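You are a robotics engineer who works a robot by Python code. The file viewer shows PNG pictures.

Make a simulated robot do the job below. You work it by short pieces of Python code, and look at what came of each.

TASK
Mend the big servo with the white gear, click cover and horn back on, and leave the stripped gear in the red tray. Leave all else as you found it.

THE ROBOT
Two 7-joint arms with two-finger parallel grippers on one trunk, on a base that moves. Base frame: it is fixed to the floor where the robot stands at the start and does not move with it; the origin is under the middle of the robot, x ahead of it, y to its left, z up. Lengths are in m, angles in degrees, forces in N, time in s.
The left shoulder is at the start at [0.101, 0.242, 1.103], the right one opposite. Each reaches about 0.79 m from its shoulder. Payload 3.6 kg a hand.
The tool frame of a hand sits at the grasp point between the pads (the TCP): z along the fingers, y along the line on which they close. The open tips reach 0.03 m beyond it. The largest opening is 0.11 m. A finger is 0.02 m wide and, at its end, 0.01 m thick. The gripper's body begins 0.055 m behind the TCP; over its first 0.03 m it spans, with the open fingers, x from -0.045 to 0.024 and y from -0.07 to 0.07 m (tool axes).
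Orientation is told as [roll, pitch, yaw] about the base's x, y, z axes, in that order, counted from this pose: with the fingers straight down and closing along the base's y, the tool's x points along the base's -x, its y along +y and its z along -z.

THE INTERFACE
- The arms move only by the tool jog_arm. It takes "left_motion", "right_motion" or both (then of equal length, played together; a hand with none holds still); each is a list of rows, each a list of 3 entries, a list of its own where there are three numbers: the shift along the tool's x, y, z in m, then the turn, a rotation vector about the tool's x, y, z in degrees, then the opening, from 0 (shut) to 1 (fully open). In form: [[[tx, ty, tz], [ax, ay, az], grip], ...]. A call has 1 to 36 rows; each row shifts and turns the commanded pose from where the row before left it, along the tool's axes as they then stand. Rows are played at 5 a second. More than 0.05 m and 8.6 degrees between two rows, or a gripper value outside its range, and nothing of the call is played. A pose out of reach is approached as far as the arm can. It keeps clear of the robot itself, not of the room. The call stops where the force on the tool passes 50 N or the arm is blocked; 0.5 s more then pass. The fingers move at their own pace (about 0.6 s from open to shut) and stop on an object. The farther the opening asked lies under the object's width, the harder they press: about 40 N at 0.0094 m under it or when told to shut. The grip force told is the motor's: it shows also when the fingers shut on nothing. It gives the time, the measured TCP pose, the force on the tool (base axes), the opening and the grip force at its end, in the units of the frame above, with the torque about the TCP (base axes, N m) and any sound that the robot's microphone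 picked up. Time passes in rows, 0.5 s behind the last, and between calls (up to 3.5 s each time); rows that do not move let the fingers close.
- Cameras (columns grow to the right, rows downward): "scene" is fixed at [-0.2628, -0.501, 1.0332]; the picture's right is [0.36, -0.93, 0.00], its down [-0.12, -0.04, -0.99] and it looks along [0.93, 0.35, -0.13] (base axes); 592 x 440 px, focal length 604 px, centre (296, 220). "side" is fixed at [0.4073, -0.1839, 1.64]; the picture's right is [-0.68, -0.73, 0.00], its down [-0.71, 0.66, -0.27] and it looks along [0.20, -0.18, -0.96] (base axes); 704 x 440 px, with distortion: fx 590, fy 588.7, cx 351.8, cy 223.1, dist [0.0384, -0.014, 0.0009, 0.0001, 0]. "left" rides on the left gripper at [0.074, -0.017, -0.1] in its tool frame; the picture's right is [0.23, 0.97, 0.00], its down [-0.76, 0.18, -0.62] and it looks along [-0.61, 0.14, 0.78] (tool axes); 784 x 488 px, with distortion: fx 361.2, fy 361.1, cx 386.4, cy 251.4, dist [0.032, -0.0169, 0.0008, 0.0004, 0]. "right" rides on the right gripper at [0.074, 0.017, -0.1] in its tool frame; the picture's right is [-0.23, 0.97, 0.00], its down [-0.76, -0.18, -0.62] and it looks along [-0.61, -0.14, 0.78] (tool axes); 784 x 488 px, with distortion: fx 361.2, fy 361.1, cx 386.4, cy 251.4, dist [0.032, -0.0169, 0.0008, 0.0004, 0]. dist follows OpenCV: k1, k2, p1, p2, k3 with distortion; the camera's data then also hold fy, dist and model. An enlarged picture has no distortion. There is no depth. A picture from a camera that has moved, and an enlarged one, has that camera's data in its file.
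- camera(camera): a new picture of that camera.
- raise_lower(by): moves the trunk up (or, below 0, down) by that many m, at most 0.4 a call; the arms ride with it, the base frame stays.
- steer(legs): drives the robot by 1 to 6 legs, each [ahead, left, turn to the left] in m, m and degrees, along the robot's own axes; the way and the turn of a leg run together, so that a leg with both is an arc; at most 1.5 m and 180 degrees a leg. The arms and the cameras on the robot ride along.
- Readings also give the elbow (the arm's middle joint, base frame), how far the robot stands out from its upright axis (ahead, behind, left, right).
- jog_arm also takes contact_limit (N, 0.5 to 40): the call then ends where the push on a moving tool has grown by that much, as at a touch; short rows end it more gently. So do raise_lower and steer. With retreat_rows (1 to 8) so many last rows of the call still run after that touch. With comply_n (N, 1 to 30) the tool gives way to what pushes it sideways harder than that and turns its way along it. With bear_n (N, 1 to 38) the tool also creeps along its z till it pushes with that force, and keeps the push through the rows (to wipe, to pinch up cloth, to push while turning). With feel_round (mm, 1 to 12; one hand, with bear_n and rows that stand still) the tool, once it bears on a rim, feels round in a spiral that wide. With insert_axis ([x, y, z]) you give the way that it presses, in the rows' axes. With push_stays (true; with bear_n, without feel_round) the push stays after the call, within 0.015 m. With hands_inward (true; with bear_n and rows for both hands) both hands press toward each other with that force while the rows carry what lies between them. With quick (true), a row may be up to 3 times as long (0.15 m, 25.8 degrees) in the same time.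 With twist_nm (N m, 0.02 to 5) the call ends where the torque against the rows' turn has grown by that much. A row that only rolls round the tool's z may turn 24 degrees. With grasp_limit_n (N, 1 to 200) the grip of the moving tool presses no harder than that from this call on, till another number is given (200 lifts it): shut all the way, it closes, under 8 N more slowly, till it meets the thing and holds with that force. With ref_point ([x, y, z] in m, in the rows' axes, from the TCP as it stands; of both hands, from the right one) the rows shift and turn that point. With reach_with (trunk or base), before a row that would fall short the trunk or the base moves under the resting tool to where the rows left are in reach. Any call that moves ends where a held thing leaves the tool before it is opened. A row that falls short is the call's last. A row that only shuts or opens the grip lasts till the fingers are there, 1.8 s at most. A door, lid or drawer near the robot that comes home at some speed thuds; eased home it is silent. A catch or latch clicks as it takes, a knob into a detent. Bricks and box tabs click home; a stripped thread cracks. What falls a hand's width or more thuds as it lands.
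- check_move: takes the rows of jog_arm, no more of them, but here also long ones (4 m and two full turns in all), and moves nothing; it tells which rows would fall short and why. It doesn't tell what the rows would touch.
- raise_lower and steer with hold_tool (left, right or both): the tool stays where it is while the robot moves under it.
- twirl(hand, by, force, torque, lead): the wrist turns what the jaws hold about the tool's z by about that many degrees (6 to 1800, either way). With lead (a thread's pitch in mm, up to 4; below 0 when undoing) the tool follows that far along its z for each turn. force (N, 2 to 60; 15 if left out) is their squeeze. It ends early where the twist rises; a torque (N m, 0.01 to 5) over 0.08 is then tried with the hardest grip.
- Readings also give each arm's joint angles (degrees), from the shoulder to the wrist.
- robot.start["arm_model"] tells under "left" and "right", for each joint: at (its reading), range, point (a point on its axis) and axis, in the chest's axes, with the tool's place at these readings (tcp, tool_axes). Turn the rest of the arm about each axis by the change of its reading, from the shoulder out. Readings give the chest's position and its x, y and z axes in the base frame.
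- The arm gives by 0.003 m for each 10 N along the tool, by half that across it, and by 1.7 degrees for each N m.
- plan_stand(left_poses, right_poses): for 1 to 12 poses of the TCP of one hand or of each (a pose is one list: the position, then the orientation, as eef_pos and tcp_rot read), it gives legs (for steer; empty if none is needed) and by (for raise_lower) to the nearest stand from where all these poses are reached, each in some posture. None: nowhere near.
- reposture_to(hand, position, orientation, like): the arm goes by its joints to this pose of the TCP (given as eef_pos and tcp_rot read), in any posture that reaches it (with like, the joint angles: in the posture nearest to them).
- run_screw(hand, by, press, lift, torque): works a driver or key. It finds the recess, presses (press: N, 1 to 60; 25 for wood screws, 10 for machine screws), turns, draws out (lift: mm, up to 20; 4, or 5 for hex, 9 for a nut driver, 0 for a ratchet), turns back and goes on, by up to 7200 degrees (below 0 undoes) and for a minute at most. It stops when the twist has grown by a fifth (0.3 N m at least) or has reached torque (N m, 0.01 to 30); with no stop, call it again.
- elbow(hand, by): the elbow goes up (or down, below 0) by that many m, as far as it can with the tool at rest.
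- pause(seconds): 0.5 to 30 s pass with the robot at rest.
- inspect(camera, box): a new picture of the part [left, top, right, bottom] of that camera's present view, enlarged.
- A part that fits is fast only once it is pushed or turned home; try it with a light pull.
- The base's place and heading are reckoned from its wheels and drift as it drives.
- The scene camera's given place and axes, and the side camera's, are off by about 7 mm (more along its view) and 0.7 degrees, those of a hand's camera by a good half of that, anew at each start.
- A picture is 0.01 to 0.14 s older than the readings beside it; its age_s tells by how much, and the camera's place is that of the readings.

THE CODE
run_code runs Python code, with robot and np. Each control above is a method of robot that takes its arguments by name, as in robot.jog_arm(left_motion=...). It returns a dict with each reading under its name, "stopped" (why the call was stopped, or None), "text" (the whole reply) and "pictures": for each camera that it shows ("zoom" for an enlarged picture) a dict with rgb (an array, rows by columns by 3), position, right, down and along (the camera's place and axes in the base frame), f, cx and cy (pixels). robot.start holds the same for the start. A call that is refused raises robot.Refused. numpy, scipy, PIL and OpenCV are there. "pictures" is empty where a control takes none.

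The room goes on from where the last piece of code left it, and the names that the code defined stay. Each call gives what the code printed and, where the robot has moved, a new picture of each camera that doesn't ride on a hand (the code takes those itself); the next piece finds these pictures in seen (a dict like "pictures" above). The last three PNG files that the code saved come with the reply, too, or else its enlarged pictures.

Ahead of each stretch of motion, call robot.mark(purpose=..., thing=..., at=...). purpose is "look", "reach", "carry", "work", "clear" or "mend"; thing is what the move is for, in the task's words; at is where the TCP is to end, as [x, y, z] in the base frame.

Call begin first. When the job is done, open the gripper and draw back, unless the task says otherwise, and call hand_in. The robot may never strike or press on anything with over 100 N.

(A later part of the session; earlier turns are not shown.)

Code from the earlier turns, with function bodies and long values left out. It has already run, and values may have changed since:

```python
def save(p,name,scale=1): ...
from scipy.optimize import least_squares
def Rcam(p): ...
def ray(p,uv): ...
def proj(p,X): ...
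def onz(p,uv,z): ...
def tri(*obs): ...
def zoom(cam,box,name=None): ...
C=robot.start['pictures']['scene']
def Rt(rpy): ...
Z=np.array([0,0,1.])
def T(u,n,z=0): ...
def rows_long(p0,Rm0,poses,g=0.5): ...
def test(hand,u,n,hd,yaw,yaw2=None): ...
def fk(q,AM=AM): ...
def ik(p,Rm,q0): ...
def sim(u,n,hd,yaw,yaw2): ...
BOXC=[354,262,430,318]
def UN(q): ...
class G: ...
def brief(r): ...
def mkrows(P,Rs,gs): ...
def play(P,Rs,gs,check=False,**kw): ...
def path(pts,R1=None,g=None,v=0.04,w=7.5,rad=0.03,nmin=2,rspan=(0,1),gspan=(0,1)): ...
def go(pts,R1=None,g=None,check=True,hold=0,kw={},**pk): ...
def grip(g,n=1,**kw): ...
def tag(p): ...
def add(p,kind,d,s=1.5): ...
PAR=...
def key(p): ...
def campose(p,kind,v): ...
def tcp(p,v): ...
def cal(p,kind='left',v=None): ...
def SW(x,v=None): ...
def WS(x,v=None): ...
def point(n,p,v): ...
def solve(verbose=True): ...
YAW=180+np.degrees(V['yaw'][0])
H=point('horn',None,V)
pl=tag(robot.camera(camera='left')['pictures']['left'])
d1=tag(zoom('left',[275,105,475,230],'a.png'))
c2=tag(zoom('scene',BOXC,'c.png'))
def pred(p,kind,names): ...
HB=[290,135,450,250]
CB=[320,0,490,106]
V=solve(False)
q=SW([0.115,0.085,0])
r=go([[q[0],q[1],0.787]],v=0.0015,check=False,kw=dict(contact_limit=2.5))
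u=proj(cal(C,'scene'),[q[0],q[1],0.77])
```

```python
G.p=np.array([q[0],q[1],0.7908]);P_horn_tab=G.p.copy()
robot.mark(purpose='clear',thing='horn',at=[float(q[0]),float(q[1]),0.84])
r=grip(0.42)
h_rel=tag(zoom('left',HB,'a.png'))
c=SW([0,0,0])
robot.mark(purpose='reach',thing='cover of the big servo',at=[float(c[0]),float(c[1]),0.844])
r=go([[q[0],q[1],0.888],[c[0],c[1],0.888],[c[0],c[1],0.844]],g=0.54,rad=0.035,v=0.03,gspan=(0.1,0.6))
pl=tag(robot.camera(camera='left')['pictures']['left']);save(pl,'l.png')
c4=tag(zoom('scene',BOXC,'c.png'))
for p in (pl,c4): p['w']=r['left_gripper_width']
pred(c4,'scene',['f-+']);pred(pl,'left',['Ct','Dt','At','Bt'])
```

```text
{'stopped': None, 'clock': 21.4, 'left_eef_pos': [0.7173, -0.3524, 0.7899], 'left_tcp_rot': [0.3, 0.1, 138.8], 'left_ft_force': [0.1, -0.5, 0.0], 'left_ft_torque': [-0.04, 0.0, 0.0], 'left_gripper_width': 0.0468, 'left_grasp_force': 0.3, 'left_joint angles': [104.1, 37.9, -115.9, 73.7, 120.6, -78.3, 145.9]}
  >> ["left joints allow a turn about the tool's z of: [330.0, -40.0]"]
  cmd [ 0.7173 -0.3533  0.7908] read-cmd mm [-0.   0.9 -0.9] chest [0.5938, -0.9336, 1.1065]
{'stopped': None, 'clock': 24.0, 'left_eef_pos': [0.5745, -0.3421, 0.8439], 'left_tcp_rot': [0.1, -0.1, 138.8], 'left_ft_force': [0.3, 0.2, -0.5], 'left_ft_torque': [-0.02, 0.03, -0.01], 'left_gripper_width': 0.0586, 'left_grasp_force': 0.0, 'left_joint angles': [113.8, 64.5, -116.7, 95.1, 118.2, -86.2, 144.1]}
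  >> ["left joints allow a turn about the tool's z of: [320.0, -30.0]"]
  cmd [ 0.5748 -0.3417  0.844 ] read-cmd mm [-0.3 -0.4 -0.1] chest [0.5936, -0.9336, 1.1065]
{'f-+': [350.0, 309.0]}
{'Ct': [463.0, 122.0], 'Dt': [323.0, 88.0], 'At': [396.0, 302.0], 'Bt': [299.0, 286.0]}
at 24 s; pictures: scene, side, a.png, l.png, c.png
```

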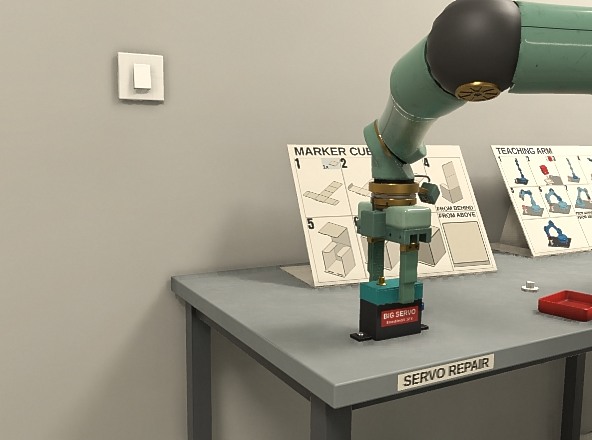

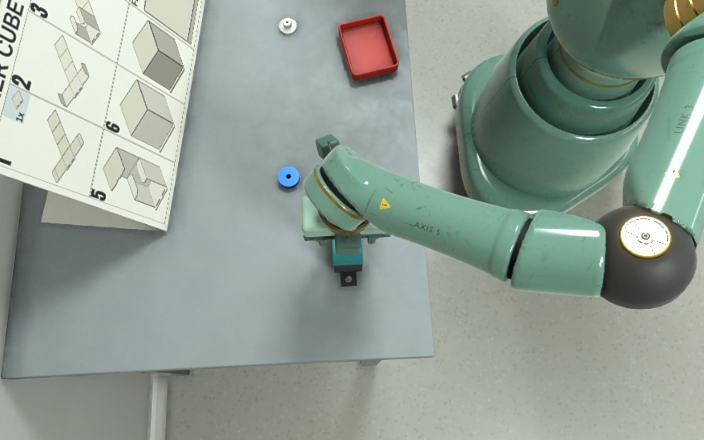

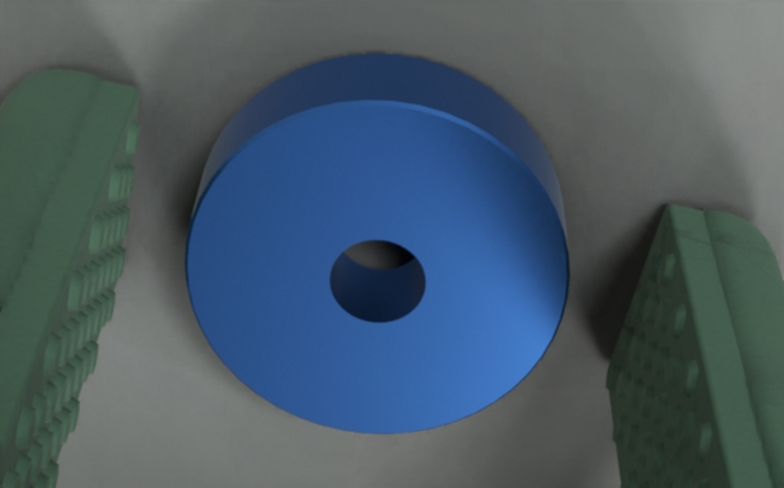

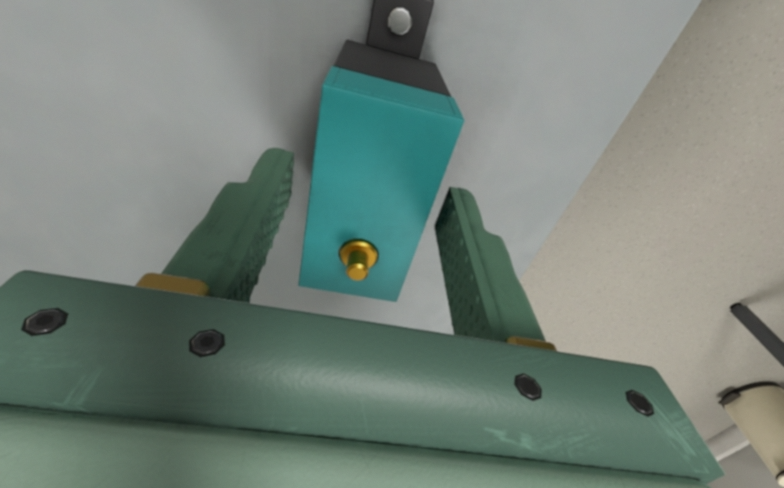

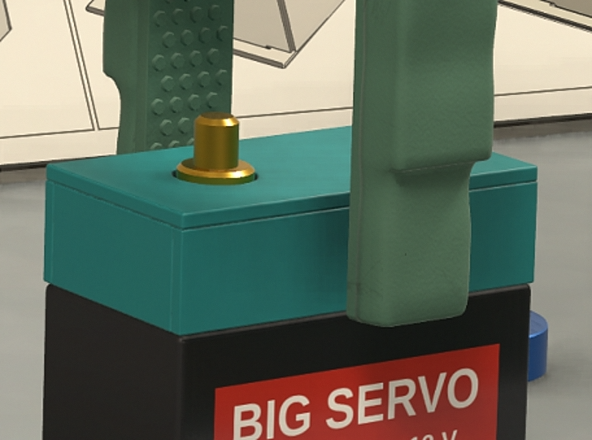

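```python
KB=[300,30,480,142];KB2=[275,215,425,308]
robot.mark(purpose='work',thing='cover: pull it off the servo',at=[float(c[0]),float(c[1]),0.892])
r=grip(0.0,grasp_limit_n=40)
P_cov=G.p.copy()
k_ref=tag(zoom('left',KB,'a.png'));k_ref2=tag(zoom('left',KB2,'b.png'));k_refc=tag(zoom('scene',BOXC))
zsq=[0.002,0.005,0.008,0.012,0.018,0.026,0.036,0.044,0.048]
r=play([G.p+[0,0,d] for d in zsq],[G.R]*len(zsq),[0]*len(zsq))
k_up=tag(zoom('left',KB))
c5=tag(zoom('scene',[354,256,430,312],'c.png'))
```

```text
{'stopped': None, 'clock': 25.1, 'left_eef_pos': [0.575, -0.3425, 0.8442], 'left_tcp_rot': [0.2, -0.1, 138.8], 'left_ft_force': [-1.7, -1.1, 1.6], 'left_ft_torque': [-0.02, 0.0, 0.03], 'left_gripper_width': 0.0412, 'left_grasp_force': 40.5, 'left_joint angles': [113.7, 64.3, -116.7, 95.0, 118.3, -86.3, 144.2]}
  >> ["left joints allow a turn about the tool's z of: [320.0, -30.0]"]
  cmd [ 0.5748 -0.3417  0.844 ] read-cmd mm [ 0.2 -0.8  0.2] chest [0.5935, -0.9339, 1.1065]
{'stopped': None, 'clock': 27.4, 'left_eef_pos': [0.5745, -0.342, 0.8932], 'left_tcp_rot': [0.2, -0.1, 138.8], 'left_ft_force': [0.2, 0.2, -1.0], 'left_ft_torque': [-0.03, -0.02, -0.01], 'left_gripper_width': 0.0411, 'left_grasp_force': 39.4, 'left_joint angles': [122.0, 65.1, -118.5, 96.6, 124.5, -93.3, 146.7]}
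  >> ["left joints allow a turn about the tool's z of: [330.0, -30.0]", 'heard: pop']
  cmd [ 0.5748 -0.3417  0.892 ] read-cmd mm [-0.3 -0.3  1.2] chest [0.5937, -0.9337, 1.1064]
at 27 s; pictures: scene, side, a.png, b.png, c.png
```

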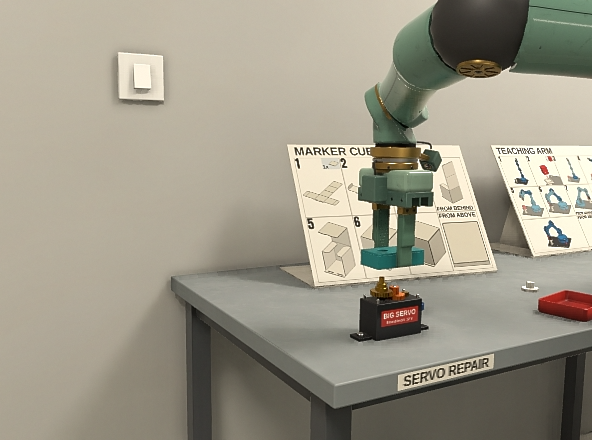

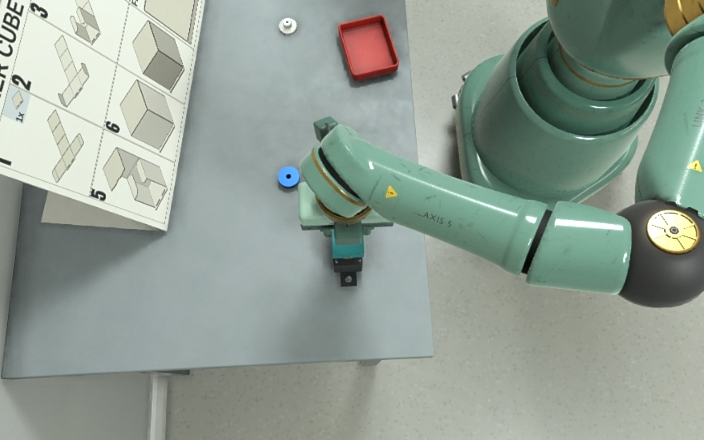

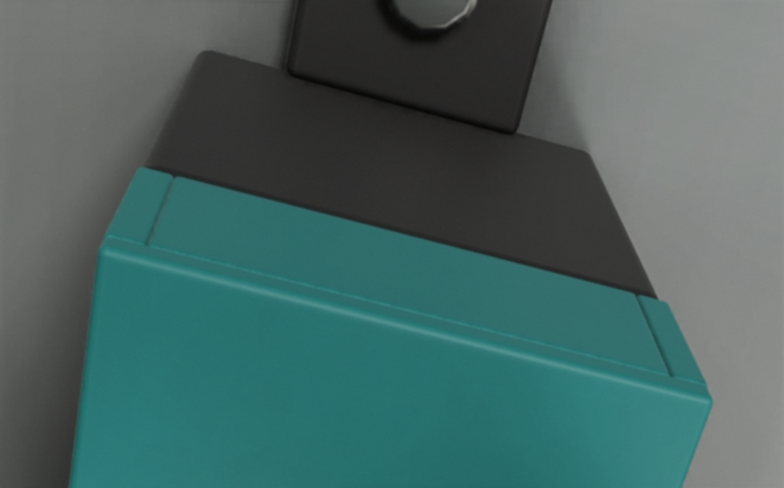

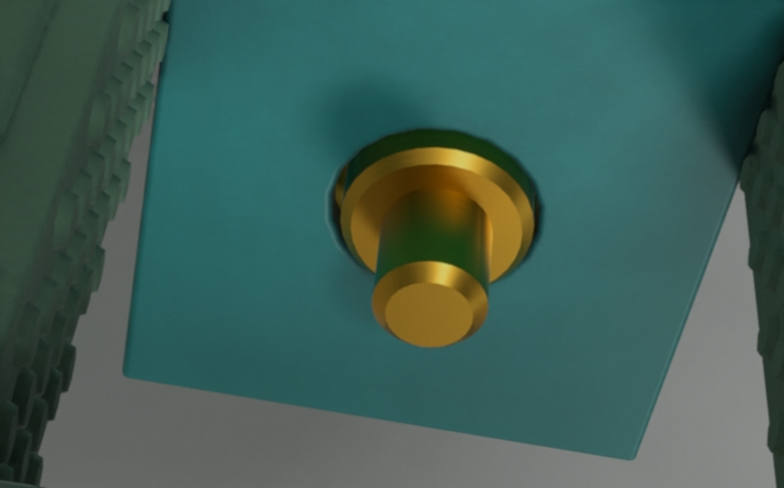

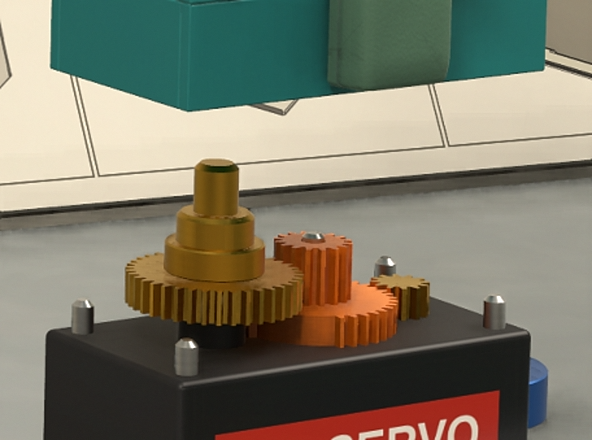

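```python
q=SW([0.155,0.01,0])
robot.mark(purpose='carry',thing='cover: set it aside on the table',at=[float(q[0]),float(q[1]),0.793])
r=go([[q[0],q[1],0.892],[q[0],q[1],0.797]],rad=0.045)
r=go([[q[0],q[1],0.790]],v=0.0015,check=False,kw=dict(contact_limit=2.5))
k_tab=tag(zoom('left',KB,'a.png'))
s_in=zoom('side',[312,205,382,275],'b.png')
c_in=zoom('scene',[356,268,426,320],'c.png')
```

```text
{'stopped': None, 'clock': 29.3, 'left_eef_pos': [0.6978, -0.4363, 0.7967], 'left_tcp_rot': [0.2, -0.1, 138.8], 'left_ft_force': [-0.8, -0.9, -0.1], 'left_ft_torque': [-0.01, -0.01, 0.02], 'left_gripper_width': 0.0411, 'left_grasp_force': 40.0, 'left_joint angles': [107.6, 44.1, -117.7, 97.9, 111.6, -77.0, 164.8]}
  >> ["left joints allow a turn about the tool's z of: [340.0, -20.0]"]
  cmd [ 0.6981 -0.4361  0.797 ] read-cmd mm [-0.3 -0.2 -0.3] chest [0.5938, -0.9336, 1.1064]
{'stopped': "stopped in row 6 (left hand): the force on the tool changed by as much as was asked; the commanded pose now lies on the row's line, as far along as the tool got", 'clock': 31.1, 'left_eef_pos': [0.6981, -0.4383, 0.7911], 'left_tcp_rot': [0.2, -0.1, 138.8], 'left_ft_force': [0.1, -0.3, -0.2], 'left_ft_torque': [-0.01, 0.02, 0.0], 'left_gripper_width': 0.0411, 'left_grasp_force': 40.0, 'left_joint angles': [107.0, 43.8, -117.7, 97.5, 111.1, -76.5, 164.6]}
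  >> ["left joints allow a turn about the tool's z of: [340.0, -20.0]", "stopped in row 6 (left hand): the force on the tool changed by as much as was asked; the commanded pose now lies on the row's line, as far along as the tool got"]
  cmd [ 0.6981 -0.4361  0.79  ] read-cmd mm [-0.  -2.2  1.1] chest [0.5938, -0.9337, 1.1064]
at 31 s; pictures: scene, side, a.png, b.png, c.png
```

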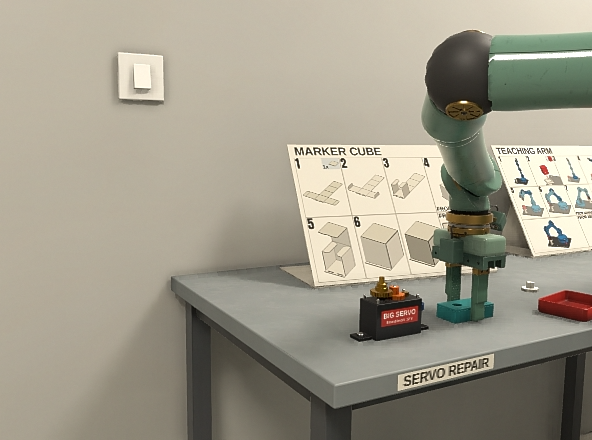

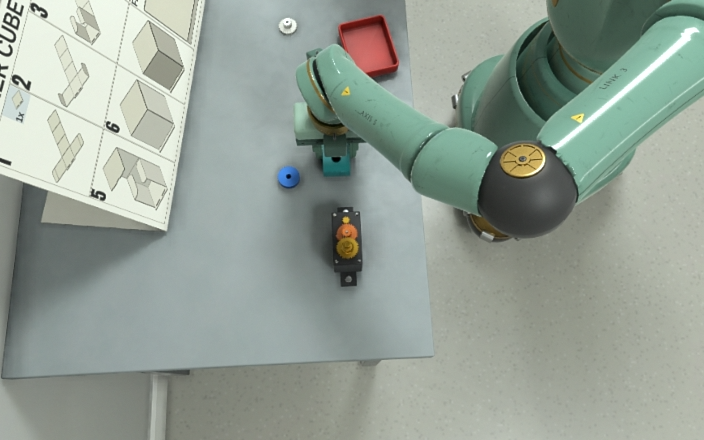

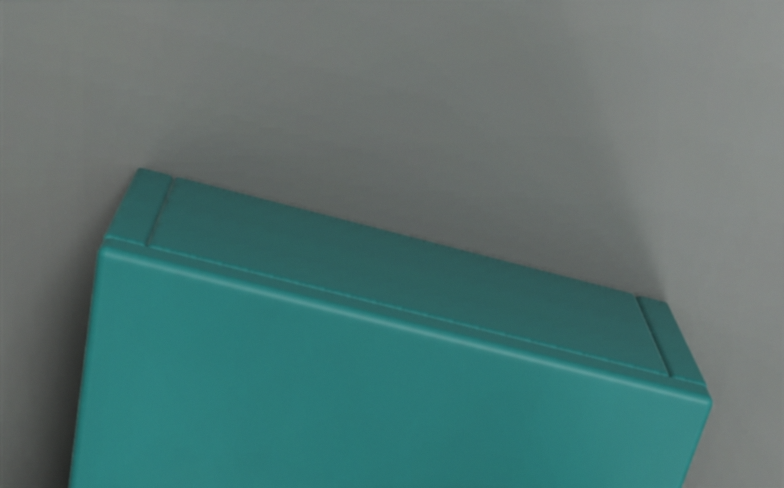

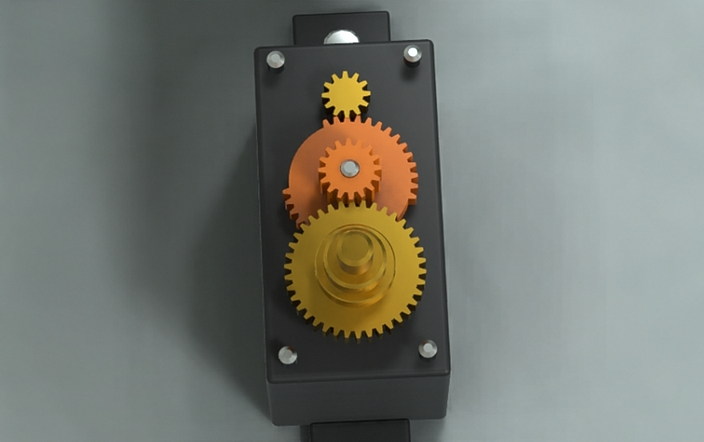

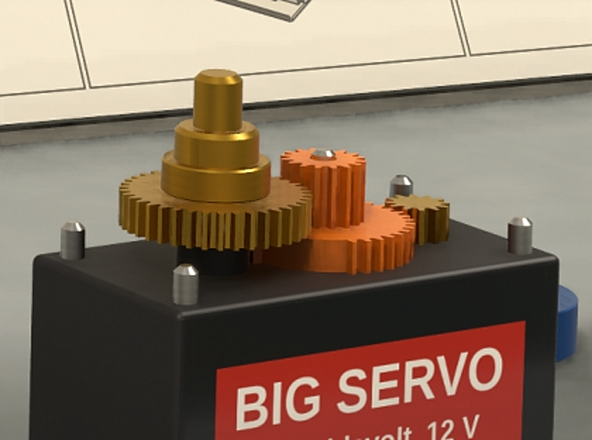

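```python
G.p=np.array([q[0],q[1],0.7925]);P_cov_tab=G.p.copy()
sd=dict(pA=(428,349),pB=(287,354),pC=(413,51),pD=(275,58),mid=(350,168),shaft=(354,246),mot=(346,93))
sc=dict(pA=(186,266),pB=(72,223),pC=(520,218),pD=(401,177),mid=(323,151),shaft=(218,73),mot=(418,202))
for n in sd:
    X,e=tri((cal(s_in,'side'),sd[n]),(cal(c_in,'scene'),sc[n]));PAR[n]=(X,0.02);print(n,X,WS(X)*1000,e)
add(s_in,'side',sd);add(c_in,'scene',sc)
add(k_ref,'left',dict(Dt=(100,247),Ct=(713,400),Db=(141,168),Cb=(666,301),D0=(203,49),C0=(590,152)),2)
add(k_ref2,'left',dict(Bt=(122,376),At=(635,461),shaft=(429,314)),2)
V=solve()
def hz(p,uv,X):
    o,v=ray(cal(p,'scene'),uv);t=(X[:2]-o[:2])@v[:2]/(v[:2]@v[:2]);q=o+v*t;return round(q[2],4),round(np.linalg.norm(q[:2]-X[:2])*2000,1)
for n,uv in dict(shaftside=(194,80),step1top=(175,133),step1bot=(175,158),step2top=(161,165),step2bot=(161,190),geartop=(119,191),gearbot=(119,225),boss=(177,266)).items(): print(n,hz(c_in,uv,V['shaft']))
for n,uv in dict(pintop=(367,157),pinbot=(365,218),bigtop=(416,222),bigbot=(415,253)).items(): print(n,hz(c_in,uv,V['mid']))
for n in sd: print(n,V[n],WS(V[n])*1000)
```

```text
pA [ 0.5379 -0.3309  0.8167] [-34.9195 -16.0833 -15.9578] [0.0001, 0.0001]
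pB [ 0.5589 -0.3069  0.8165] [-34.8313  15.8408 -16.15  ] [0.0001, 0.0001]
pC [ 0.5909 -0.3766  0.8164] [ 35.1245 -15.7054 -16.2442] [0.0002, 0.0002]
pD [ 0.6117 -0.3525  0.8164] [ 34.9211  16.0801 -16.2315] [0.0001, 0.0001]
mid [ 0.5784 -0.3451  0.8279] [ 4.9596 -0.1186 -4.7305] [0.0, 0.0]
shaft [ 0.5618 -0.3305  0.8437] [-17.1325  -0.1172  11.0271] [0.0002, 0.0002]
mot [ 0.5942 -0.3586  0.8166] [ 25.7809   0.052  -15.9998] [0.0001, 0.0001]
mp [-0.002   0.0066  0.0037] +- [0.0004 0.0003 0.0007]
mr [-0.003  -0.0072 -0.0045] +- [0.0018 0.0022 0.0019]
cp [-0.0023  0.0021  0.0002] +- [0.0054 0.0056 0.0028]
cr [-0.0078  0.0028  0.0028] +- [0.0029 0.0031 0.0058]
sp [ 0.0026 -0.003  -0.0024] +- [0.0054 0.0055 0.0036]
sr [-0.0021 -0.0008 -0.0005] +- [0.0052 0.0042 0.0058]
dr [ 0.0066 -0.0161 -0.0119] +- [0.0054 0.0061 0.0065]
servo [ 0.5749 -0.3418  0.8329] +- [0.0004 0.0004 0.0007]
yaw [-0.7179] +- [0.0025]
dims [ 0.0794  0.0414  0.0218  0.0736 -0.0173  0.0123  0.0524  0.066   0.0004] +- [0.0002 0.0001 0.0002 0.0003 0.0002 0.0003 0.0005 0.0005 0.0001]
gear [ 0.9228 -0.5331  0.7738] +- [0.001  0.0013 0.0014]
fin [0.0096 0.0008 0.0299] +- [0.0001 0.0001 0.0005]
('p', array([ 0.7894, -0.7516,  1.0092])) [-0.0001  0.      0.0002] +- [0.0007 0.0007 0.0006]
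('r', array([ 0.7894, -0.7516,  1.0092])) [-0.0006 -0.0005  0.0019] +- [0.0021 0.0023 0.0019]
('p', array([ 0.573, -0.345,  0.92 ])) [ 0.0006 -0.0003  0.    ] +- [0.0004 0.0004 0.0004]
('r', array([ 0.573, -0.345,  0.92 ])) [ 0.0002  0.0033 -0.0023] +- [0.0022 0.0022 0.0021]
('p', array([ 0.5613, -0.33  ,  0.866 ])) [-0.0003  0.0002  0.0004] +- [0.0004 0.0004 0.0004]
('r', array([ 0.5613, -0.33  ,  0.866 ])) [-0.0004  0.0001  0.    ] +- [0.0028 0.0029 0.0024]
pA [ 0.538  -0.3309  0.8169] +- [0.0006 0.0005 0.0007]
pB [ 0.559  -0.3069  0.8167] +- [0.0006 0.0005 0.0007]
pC [ 0.5909 -0.3766  0.8166] +- [0.0006 0.0005 0.0007]
pD [ 0.6117 -0.3526  0.8166] +- [0.0006 0.0005 0.0008]
mid [ 0.5785 -0.3451  0.8281] +- [0.0006 0.0005 0.0007]
shaft [ 0.5617 -0.3305  0.844 ] +- [0.0005 0.0004 0.0007]
mot [ 0.5943 -0.3587  0.8169] +- [0.0006 0.0005 0.0007]
('p', array([ 0.5748, -0.3417,  0.844 ])) [-0.0002  0.0001 -0.0005] +- [0.0004 0.0004 0.0004]
('r', array([ 0.5748, -0.3417,  0.844 ])) [ 0.0003 -0.0001  0.0008] +- [0.0021 0.0022 0.002 ]
rms 0.4121468312958806 []
shaftside (np.float64(0.8426), np.float64(8.0))
step1top (np.float64(0.8334), np.float64(13.9))
step1bot (np.float64(0.8292), np.float64(13.7))
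step2top (np.float64(0.8279), np.float64(18.2))
step2bot (np.float64(0.8236), np.float64(18.0))
geartop (np.float64(0.8232), np.float64(31.9))
gearbot (np.float64(0.8174), np.float64(31.7))
boss (np.float64(0.8107), np.float64(12.1))
pintop (np.float64(0.8275), np.float64(14.7))
pinbot (np.float64(0.8169), np.float64(14.7))
bigtop (np.float64(0.8167), np.float64(31.6))
bigbot (np.float64(0.8114), np.float64(31.6))
pA [ 0.538  -0.3309  0.8169] [-34.9084 -16.1025 -15.95  ]
pB [ 0.559  -0.3069  0.8167] [-34.8899  15.8216 -16.1386]
pC [ 0.5909 -0.3766  0.8166] [ 35.0128 -15.6777 -16.2576]
pD [ 0.6117 -0.3526  0.8166] [ 34.826   16.0521 -16.2254]
mid [ 0.5785 -0.3451  0.8281] [ 4.896  -0.1425 -4.7248]
shaft [ 0.5617 -0.3305  0.844 ] [-17.3106  -0.2019  11.0964]
mot [ 0.5943 -0.3587  0.8169] [ 25.7053   0.0364 -15.9975]
at 31 s; pictures: none, as the robot has not moved
```

```python
robot.mark(purpose='clear',thing='cover',at=[float(q[0]),float(q[1]),0.84])
r=grip(0.5)
k_rel=tag(zoom('left',KB));k_rel2=tag(zoom('left',KB2))
o=V['shaft']
robot.mark(purpose='reach',thing='brass output gear of the servo',at=[float(o[0]),float(o[1]),0.8545])
r=go([[q[0],q[1],0.885],[o[0],o[1],0.885],[o[0],o[1],0.8545]],g=0.28,rad=0.035,v=0.03,gspan=(0.25,0.7))
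OB=[295,110,455,235]
o1=tag(zoom('left',OB,'a.png'))
o1b=tag(zoom('left',[320,10,480,120],'b.png'))
c6=tag(zoom('scene',[356,268,426,320],'c.png'))
for p in (o1,o1b,c6): p['w']=r['left_gripper_width']
pred(c6,'scene',['f-+']);pred(o1,'left',['shaft','mid']);pred(o1b,'left',['pC','pD','mot'])
```

```text
{'stopped': None, 'clock': 31.7, 'left_eef_pos': [0.6979, -0.4364, 0.7903], 'left_tcp_rot': [0.2, -0.1, 138.8], 'left_ft_force': [-0.1, -0.4, -0.3], 'left_ft_torque': [-0.01, -0.02, 0.01], 'left_gripper_width': 0.0553, 'left_grasp_force': 0.0, 'left_joint angles': [106.9, 43.9, -117.7, 97.5, 111.0, -76.4, 164.5]}
  >> ["left joints allow a turn about the tool's z of: [340.0, -20.0]"]
  cmd [ 0.6981 -0.4361  0.7925] read-cmd mm [-0.2 -0.3 -2.2] chest [0.5938, -0.9337, 1.1064]
{'stopped': None, 'clock': 34.4, 'left_eef_pos': [0.5633, -0.329, 0.854], 'left_tcp_rot': [0.4, 0.0, 138.6], 'left_ft_force': [-1.1, -0.1, 0.3], 'left_ft_torque': [0.02, 0.01, 0.0], 'left_gripper_width': 0.031, 'left_grasp_force': 0.0, 'left_joint angles': [114.1, 65.7, -115.3, 92.7, 120.3, -89.2, 141.5]}
  >> ["left joints allow a turn about the tool's z of: [320.0, -30.0]"]
  cmd [ 0.5617 -0.3305  0.8545] read-cmd mm [ 1.6  1.5 -0.5] chest [0.5936, -0.9338, 1.1065]
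{'f-+': [228.0, 215.0]}
{'shaft': [362.0, 427.0], 'mid': [418.0, 126.0]}
{'pC': [610.0, 187.0], 'pD': [183.0, 73.0], 'mot': [371.0, 268.0]}
at 34 s; pictures: scene, side, a.png, b.png, c.png
```

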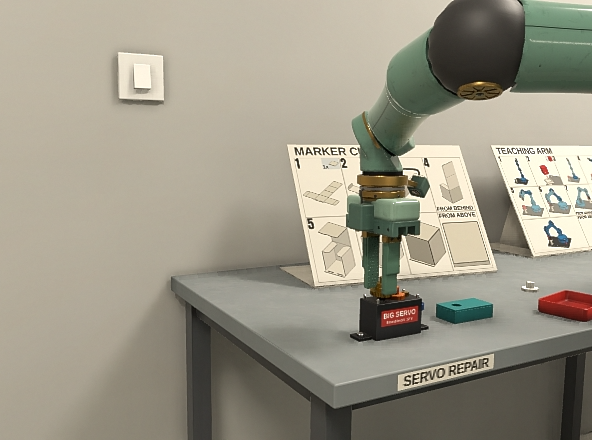

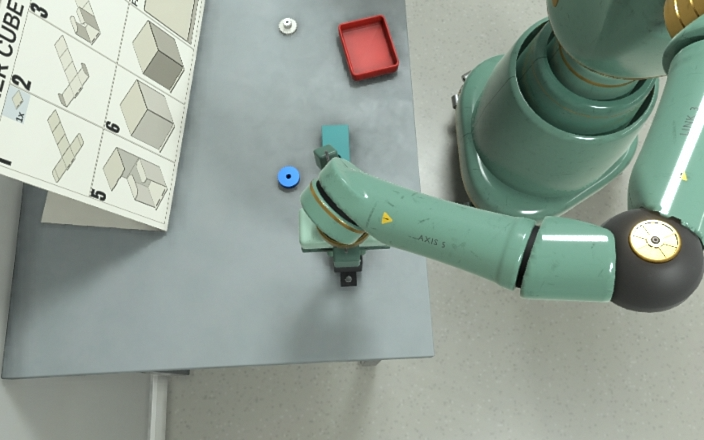

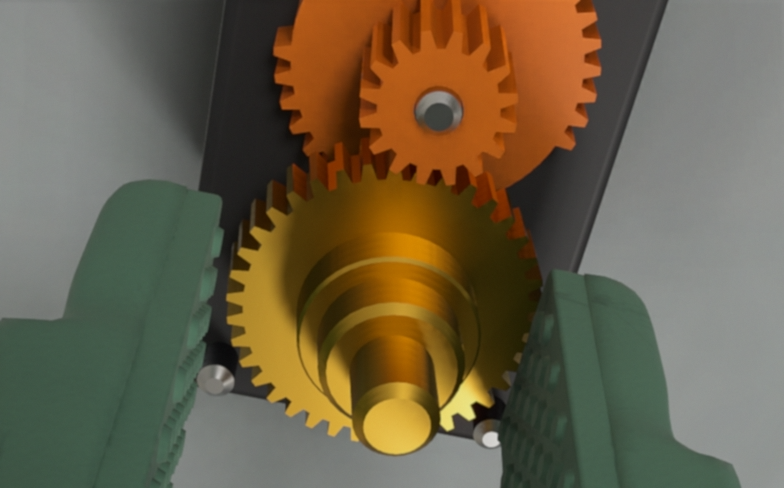

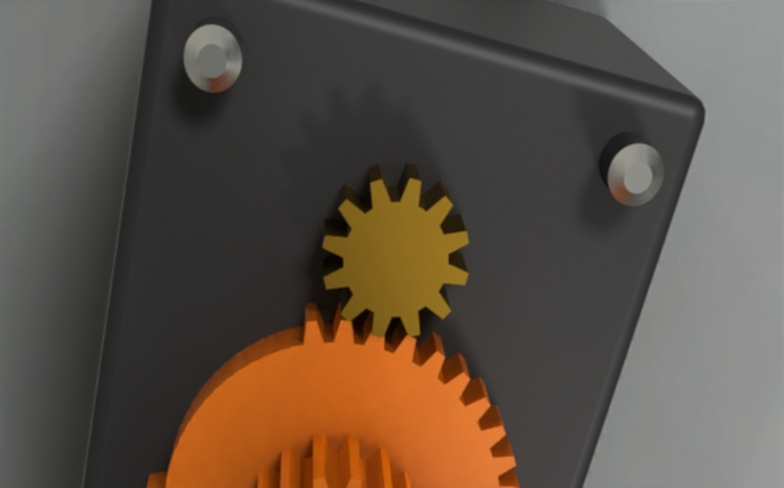

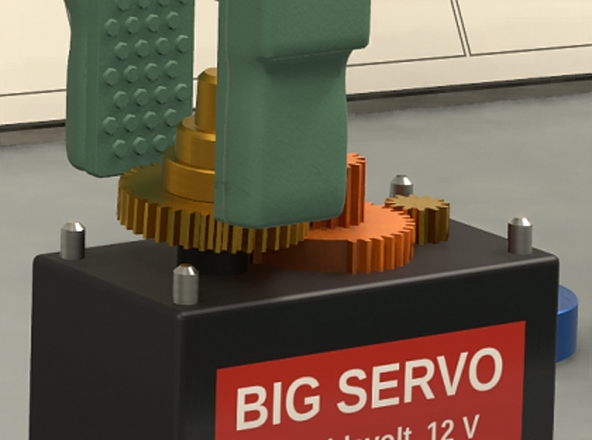

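```python
def locate(obs,verbose=True):
    p0=obs[0][0];k=key(p0)
    def mk(x):
        v=dict(V);v[('p',k)]=x[:3]*0.003;v[('r',k)]=x[3:]*0.005;return v
    def f(x):
        v=mk(x);out=[]
        for p,d in obs:
            qq=cal(p,'left',v)
            for n,uv in d.items(): out.append((proj(qq,point(n,p,v))-uv)/2)
        return np.r_[np.concatenate(out),x]
    s=least_squares(f,np.zeros(6),method='lm');v=mk(s.x);V.update(v)
    tp,tR=tcp(p0,v)
    if verbose: print('tcp',tp,'servo mm',(WS(tp)*1000).round(2),'tcp-cmd',(v[('p',k)]*1000).round(2),'rot',np.degrees(v[('r',k)]).round(2),'tip(servo mm)',(WS(tp+tR@[0,0,0.03])*1000).round(2),'res',np.abs(s.fun[:-6]*2).max().round(1))
    return tp,tR
tp,tR=locate([(o1,dict(mid=(439,116),pB=(212,379),pA=(490,438))),(o1b,dict(pD=(210,59),pC=(638,178),mot=(396,257)))])
print(WS(V['shaft'])*1000)
```

```text
tcp [ 0.5618 -0.3288  0.8549] servo mm [-18.37   1.2   22.08] tcp-cmd [0.13 1.75 0.44] rot [0.12 0.09 0.35] tip(servo mm) [-18.45   1.22  -7.92] res 1.6
[-17.3106  -0.2019  11.0964]
at 34 s; pictures: none, as the robot has not moved
```

```python
SU=SW([1,0,0])-V['servo'];SN=SW([0,1,0])-V['servo']
def D(s=0,t=0,z=0): return (SU*s+SN*t+Z*z)/1000
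add(o1,'left',dict(mid=(439,116),pB=(212,379),pA=(490,438)));add(o1b,'left',dict(pD=(210,59),pC=(638,178),mot=(396,257)))
add(c6,'scene',{'f-+':(215,221),'f--':(104,177)},2)
p1=G.p+D(1.1,-1.4,0.9)
r=play([p1,p1,p1],[G.R]*3,[0.25,0.21,0.0],grasp_limit_n=25)
P_out=G.p.copy()
o2=tag(zoom('left',OB,'a.png'))
o2b=tag(zoom('left',[320,10,480,120],'b.png'))
c7=tag(zoom('scene',[356,268,426,320],'c.png'))
for p in (o2,o2b,c7): p['w']=r['left_gripper_width']
```

```text
{'stopped': None, 'clock': 35.6, 'left_eef_pos': [0.5623, -0.332, 0.8557], 'left_tcp_rot': [-0.1, 0.0, 138.6], 'left_ft_force': [0.6, 2.4, 2.2], 'left_ft_torque': [0.06, -0.02, -0.04], 'left_gripper_width': 0.0171, 'left_grasp_force': 21.5, 'left_joint angles': [114.3, 66.3, -115.2, 93.9, 119.6, -88.9, 142.1]}
  >> ["left joints allow a turn about the tool's z of: [320.0, -30.0]"]
  cmd [ 0.5616 -0.3323  0.8554] read-cmd mm [0.7 0.3 0.3] chest [0.5938, -0.9335, 1.1064]
at 36 s; pictures: scene, side, a.png, b.png, c.png
```

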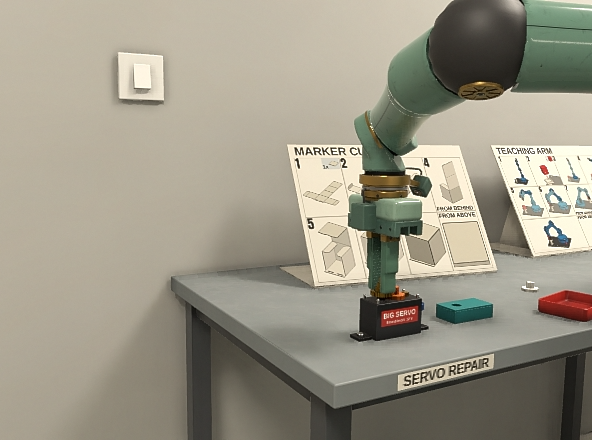

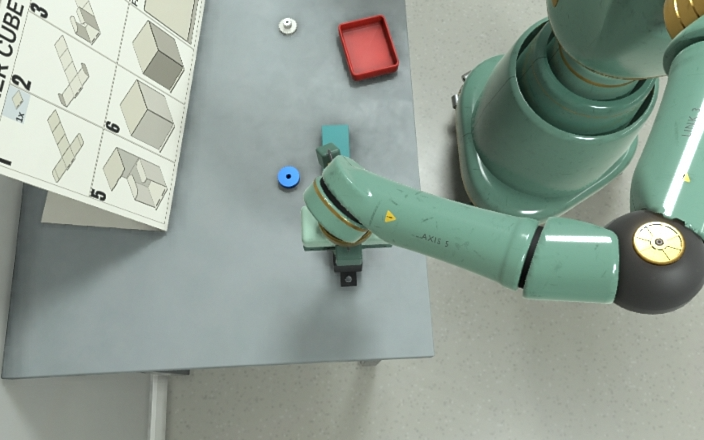

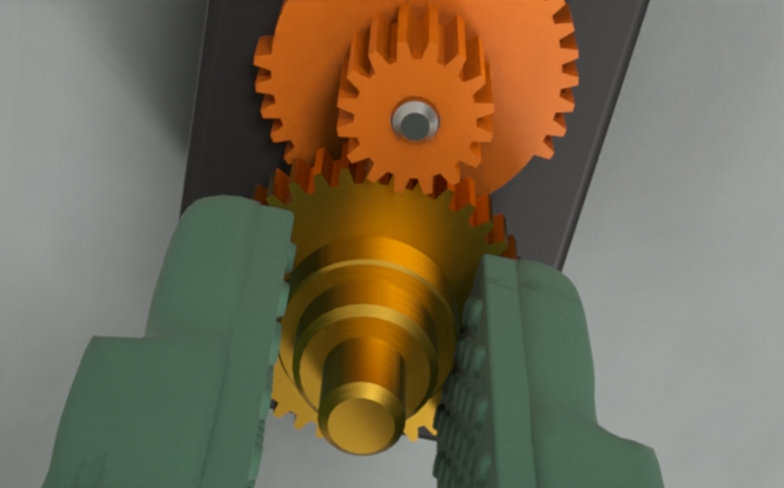

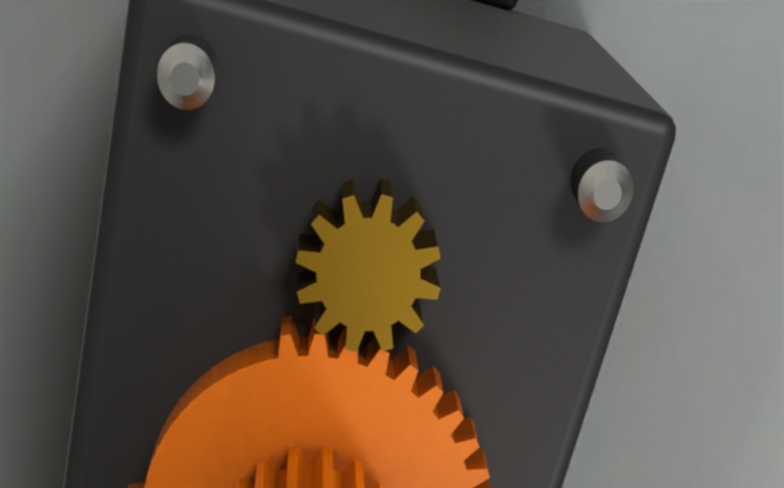

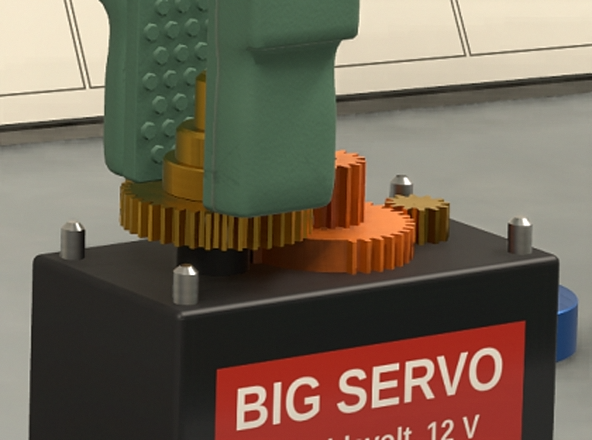

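```python
tp,tR=locate([(o2,dict(mid=(415,125))),(o2b,dict(pD=(185,78),pC=(607,194),mot=(368,273)))])
robot.mark(purpose='carry',thing='brass output gear: lift it off and set it aside',at=[float(x) for x in SW([-0.03,0.11,-0.035])])
zsq=[0.002,0.005,0.009,0.014,0.020,0.026,0.030]
r=play([G.p+D(0,0.3,0)+[0,0,d] for d in zsq],[G.R]*len(zsq),[0]*len(zsq))
o3=tag(zoom('left',OB,'a.png'))
o3b=tag(zoom('left',[320,10,480,120],'b.png'))
c8=tag(zoom('scene',[356,258,426,310],'c.png'))
for p in (o3,o3b,c8): p['w']=r['left_gripper_width']
```

```text
tcp [ 0.562  -0.3311  0.8557] servo mm [-16.76  -0.44  22.82] tcp-cmd [0.35 1.24 0.28] rot [ 0.08 -0.06  0.28] tip(servo mm) [-16.76  -0.39  -7.18] res 1.4
{'stopped': None, 'clock': 37.3, 'left_eef_pos': [0.5613, -0.3325, 0.884], 'left_tcp_rot': [0.0, 0.1, 138.6], 'left_ft_force': [0.4, 0.3, -1.0], 'left_ft_torque': [0.0, -0.01, -0.03], 'left_gripper_width': 0.017, 'left_grasp_force': 21.4, 'left_joint angles': [118.0, 67.3, -114.4, 95.1, 123.2, -94.3, 144.4]}
  >> ["left joints allow a turn about the tool's z of: [320.0, -30.0]"]
  cmd [ 0.5618 -0.3321  0.8854] read-cmd mm [-0.5 -0.4 -1.4] chest [0.5937, -0.9335, 1.1064]
at 37 s; pictures: scene, side, a.png, b.png, c.png
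```

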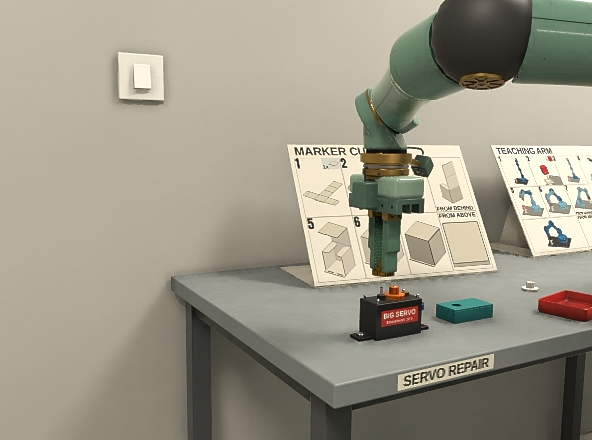

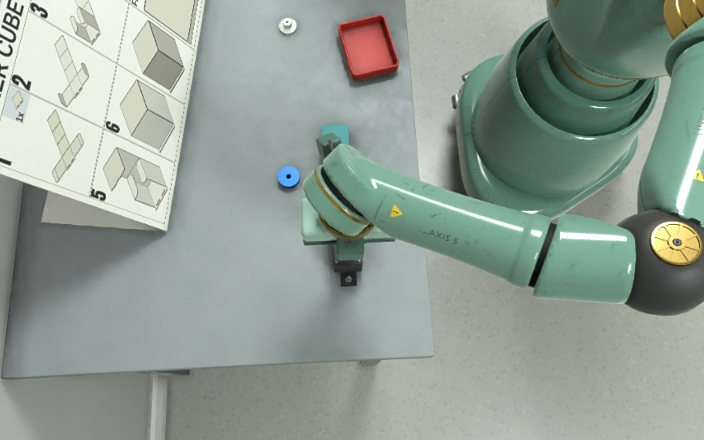

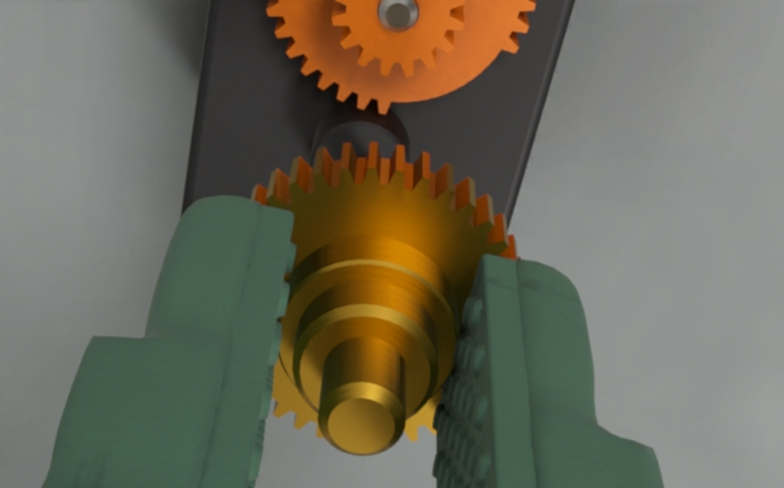

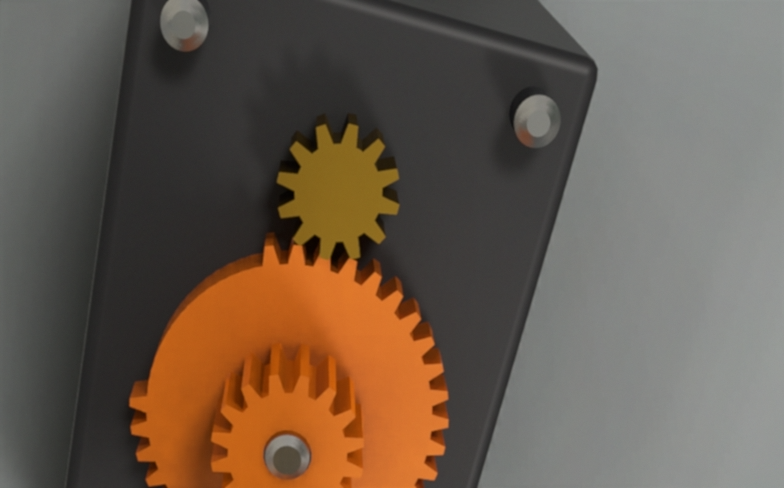

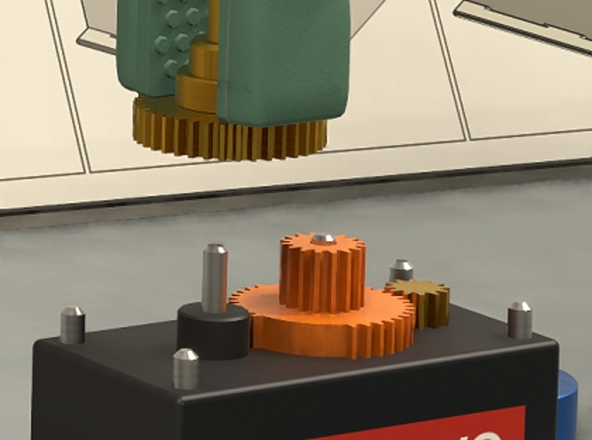

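```python
tp,tR=locate([(o3b,dict(pD=(182,22),pC=(539,123),mot=(338,192),mid=(287,459)))])
add(o2,'left',dict(mid=(415,125),**{'f+-':(294,211),'f++':(483,254)}));add(o2b,'left',dict(pD=(185,78),pC=(607,194),mot=(368,273)))
add(o3b,'left',dict(pD=(182,22),pC=(539,123),mot=(338,192),mid=(287,459)))
add(c7,'scene',{'f-+':(203,211),'f--':(138,181)},2);add(c8,'scene',{'f-+':(217,121),'f--':(151,96)},2)
q=SW([-0.03,0.11,0])
r=go([[q[0],q[1],0.885],[q[0],q[1],0.802]],rad=0.045)
r=go([[q[0],q[1],0.794]],v=0.0015,check=False,kw=dict(contact_limit=2.0))
o4=tag(zoom('left',OB,'a.png'))
s_in2=zoom('side',[312,205,382,275],'b.png')
u=proj(cal(C,'scene'),[q[0],q[1],0.775]);OTB=[u[0]-35,u[1]-26,u[0]+35,u[1]+26];z=zoom('scene',OTB,'c.png')
```

```text
tcp [ 0.5607 -0.3329  0.8848] servo mm [-16.5  -2.6  51.9] tcp-cmd [-1.08 -0.79 -0.63] rot [ 0.04 -0.04  0.26] tip(servo mm) [-16.5   -2.57  21.9 ] res 1.8
{'stopped': None, 'clock': 38.9, 'left_eef_pos': [0.6225, -0.2402, 0.8016], 'left_tcp_rot': [0.0, 0.1, 138.6], 'left_ft_force': [0.6, 0.3, -0.9], 'left_ft_torque': [0.0, -0.01, 0.02], 'left_gripper_width': 0.017, 'left_grasp_force': 21.3, 'left_joint angles': [99.9, 43.2, -110.2, 50.8, 127.2, -84.4, 120.2]}
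  >> ["left joints allow a turn about the tool's z of: [300.0, -60.0]"]
  cmd [ 0.6246 -0.2392  0.802 ] read-cmd mm [-2.1 -1.  -0.4] chest [0.594, -0.9333, 1.106]
{'stopped': "stopped in row 7 (left hand): the force on the tool changed by as much as was asked; the commanded pose now lies on the row's line, as far along as the tool got", 'clock': 40.8, 'left_eef_pos': [0.6246, -0.2408, 0.7961], 'left_tcp_rot': [0.0, 0.1, 138.6], 'left_ft_force': [0.1, 0.0, 1.1], 'left_ft_torque': [0.01, -0.02, 0.01], 'left_gripper_width': 0.017, 'left_grasp_force': 22.1, 'left_joint angles': [99.3, 42.9, -110.0, 50.4, 127.0, -84.0, 119.9]}
  >> ["left joints allow a turn about the tool's z of: [300.0, -60.0]", "stopped in row 7 (left hand): the force on the tool changed by as much as was asked; the commanded pose now lies on the row's line, as far along as the tool got"]
  cmd [ 0.6246 -0.2392  0.794 ] read-cmd mm [-0.  -1.6  2.1] chest [0.5939, -0.9335, 1.106]
at 41 s; pictures: scene, side, a.png, b.png, c.png
```

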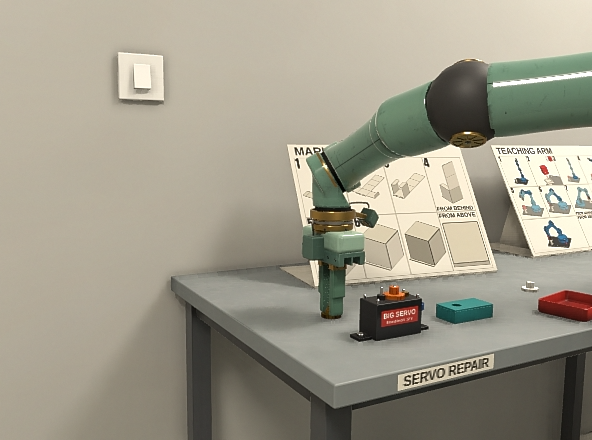

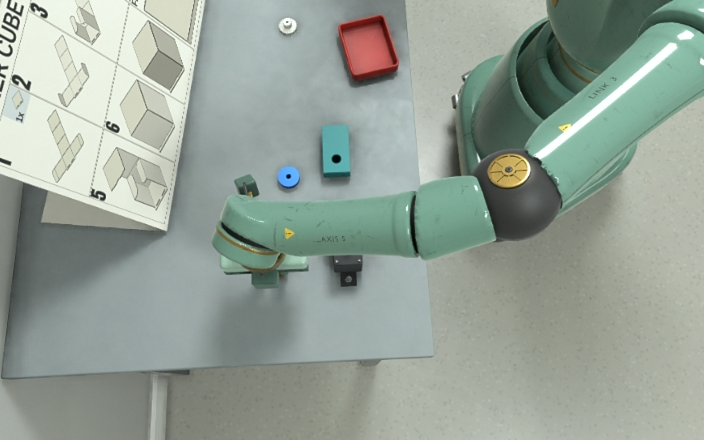

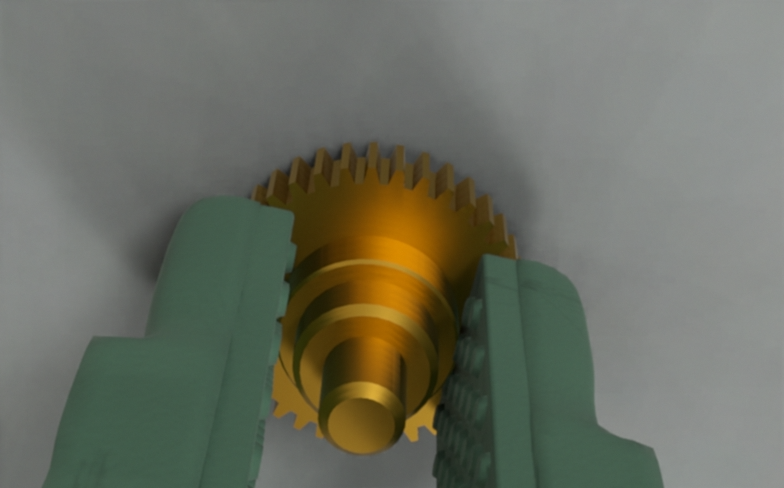

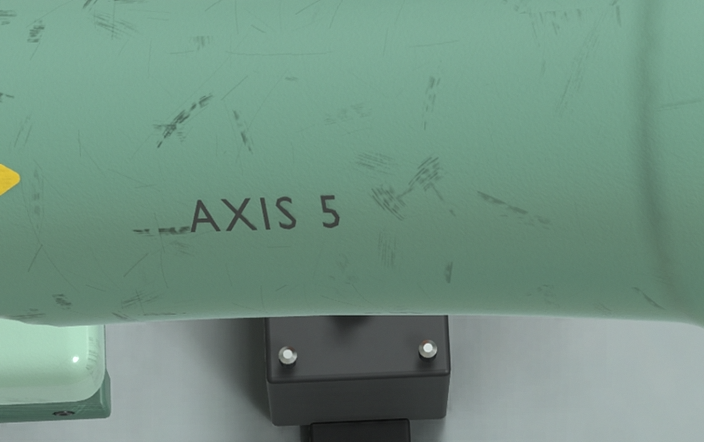

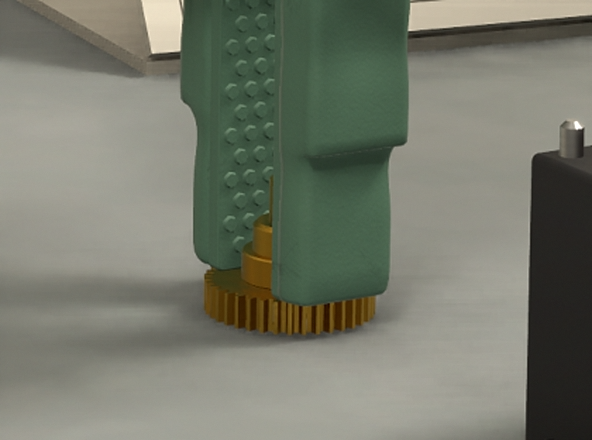

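```python
V=solve(False);print(V['servo'],np.degrees(V['yaw']),V['mp'],V['fin'])
G.p=np.array([q[0],q[1],0.7963]);P_out_tab=G.p.copy()
robot.mark(purpose='clear',thing='brass output gear',at=[float(q[0]),float(q[1]),0.85])
r=grip(0.26)
o_rel=tag(zoom('left',OB));o_relc=zoom('scene',OTB)
m=V['mid']
robot.mark(purpose='reach',thing='stripped gear',at=[float(m[0]),float(m[1]),0.85])
r=go([[q[0],q[1],0.882],[m[0],m[1],0.882],[m[0],m[1],0.853]],g=0.25,rad=0.03,v=0.03)
MB=[310,55,480,161]
m1=tag(zoom('left',OB,'a.png'))
m1b=tag(zoom('left',MB,'b.png'))
c9=tag(zoom('scene',[356,268,426,320],'c.png'))
for p in (m1,m1b,c9): p['w']=r['left_gripper_width']
pred(c9,'scene',['f-+','f--']);pred(m1,'left',['mid']);pred(m1b,'left',['pC','pD','mot'])
```

```text
rms 0.501005375548921 [('scene', 'f--', array([-2.4, -0.5]))]
[ 0.5751 -0.3423  0.8337] [-41.098] [-0.002   0.0065  0.0036] [0.0096 0.0008 0.0299]
{'stopped': None, 'clock': 41.7, 'left_eef_pos': [0.625, -0.2413, 0.796], 'left_tcp_rot': [0.0, 0.1, 138.6], 'left_ft_force': [-0.2, 0.8, 0.6], 'left_ft_torque': [-0.02, -0.01, -0.02], 'left_gripper_width': 0.0284, 'left_grasp_force': 0.3, 'left_joint angles': [99.2, 42.9, -110.0, 50.4, 126.9, -83.9, 120.0]}
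  >> ["left joints allow a turn about the tool's z of: [300.0, -60.0]"]
  cmd [ 0.6246 -0.2392  0.7963] read-cmd mm [ 0.4 -2.1 -0.3] chest [0.5939, -0.9336, 1.1061]
{'stopped': None, 'clock': 43.9, 'left_eef_pos': [0.5795, -0.3479, 0.8524], 'left_tcp_rot': [0.0, 0.0, 138.6], 'left_ft_force': [-0.3, 0.1, -0.4], 'left_ft_torque': [-0.03, 0.01, -0.02], 'left_gripper_width': 0.0283, 'left_grasp_force': 0.1, 'left_joint angles': [114.1, 64.8, -115.0, 96.6, 119.0, -88.6, 146.3]}
  >> ["left joints allow a turn about the tool's z of: [320.0, -30.0]"]
  cmd [ 0.5788 -0.3457  0.853 ] read-cmd mm [ 0.7 -2.2 -0.6] chest [0.5944, -0.9326, 1.1071]
{'f-+': [332.0, 211.0], 'f--': [223.0, 172.0]}
{'mid': [368.0, 348.0]}
{'pC': [548.0, 310.0], 'pD': [151.0, 213.0], 'mot': [327.0, 376.0]}
at 44 s; pictures: scene, side, a.png, b.png, c.png
```

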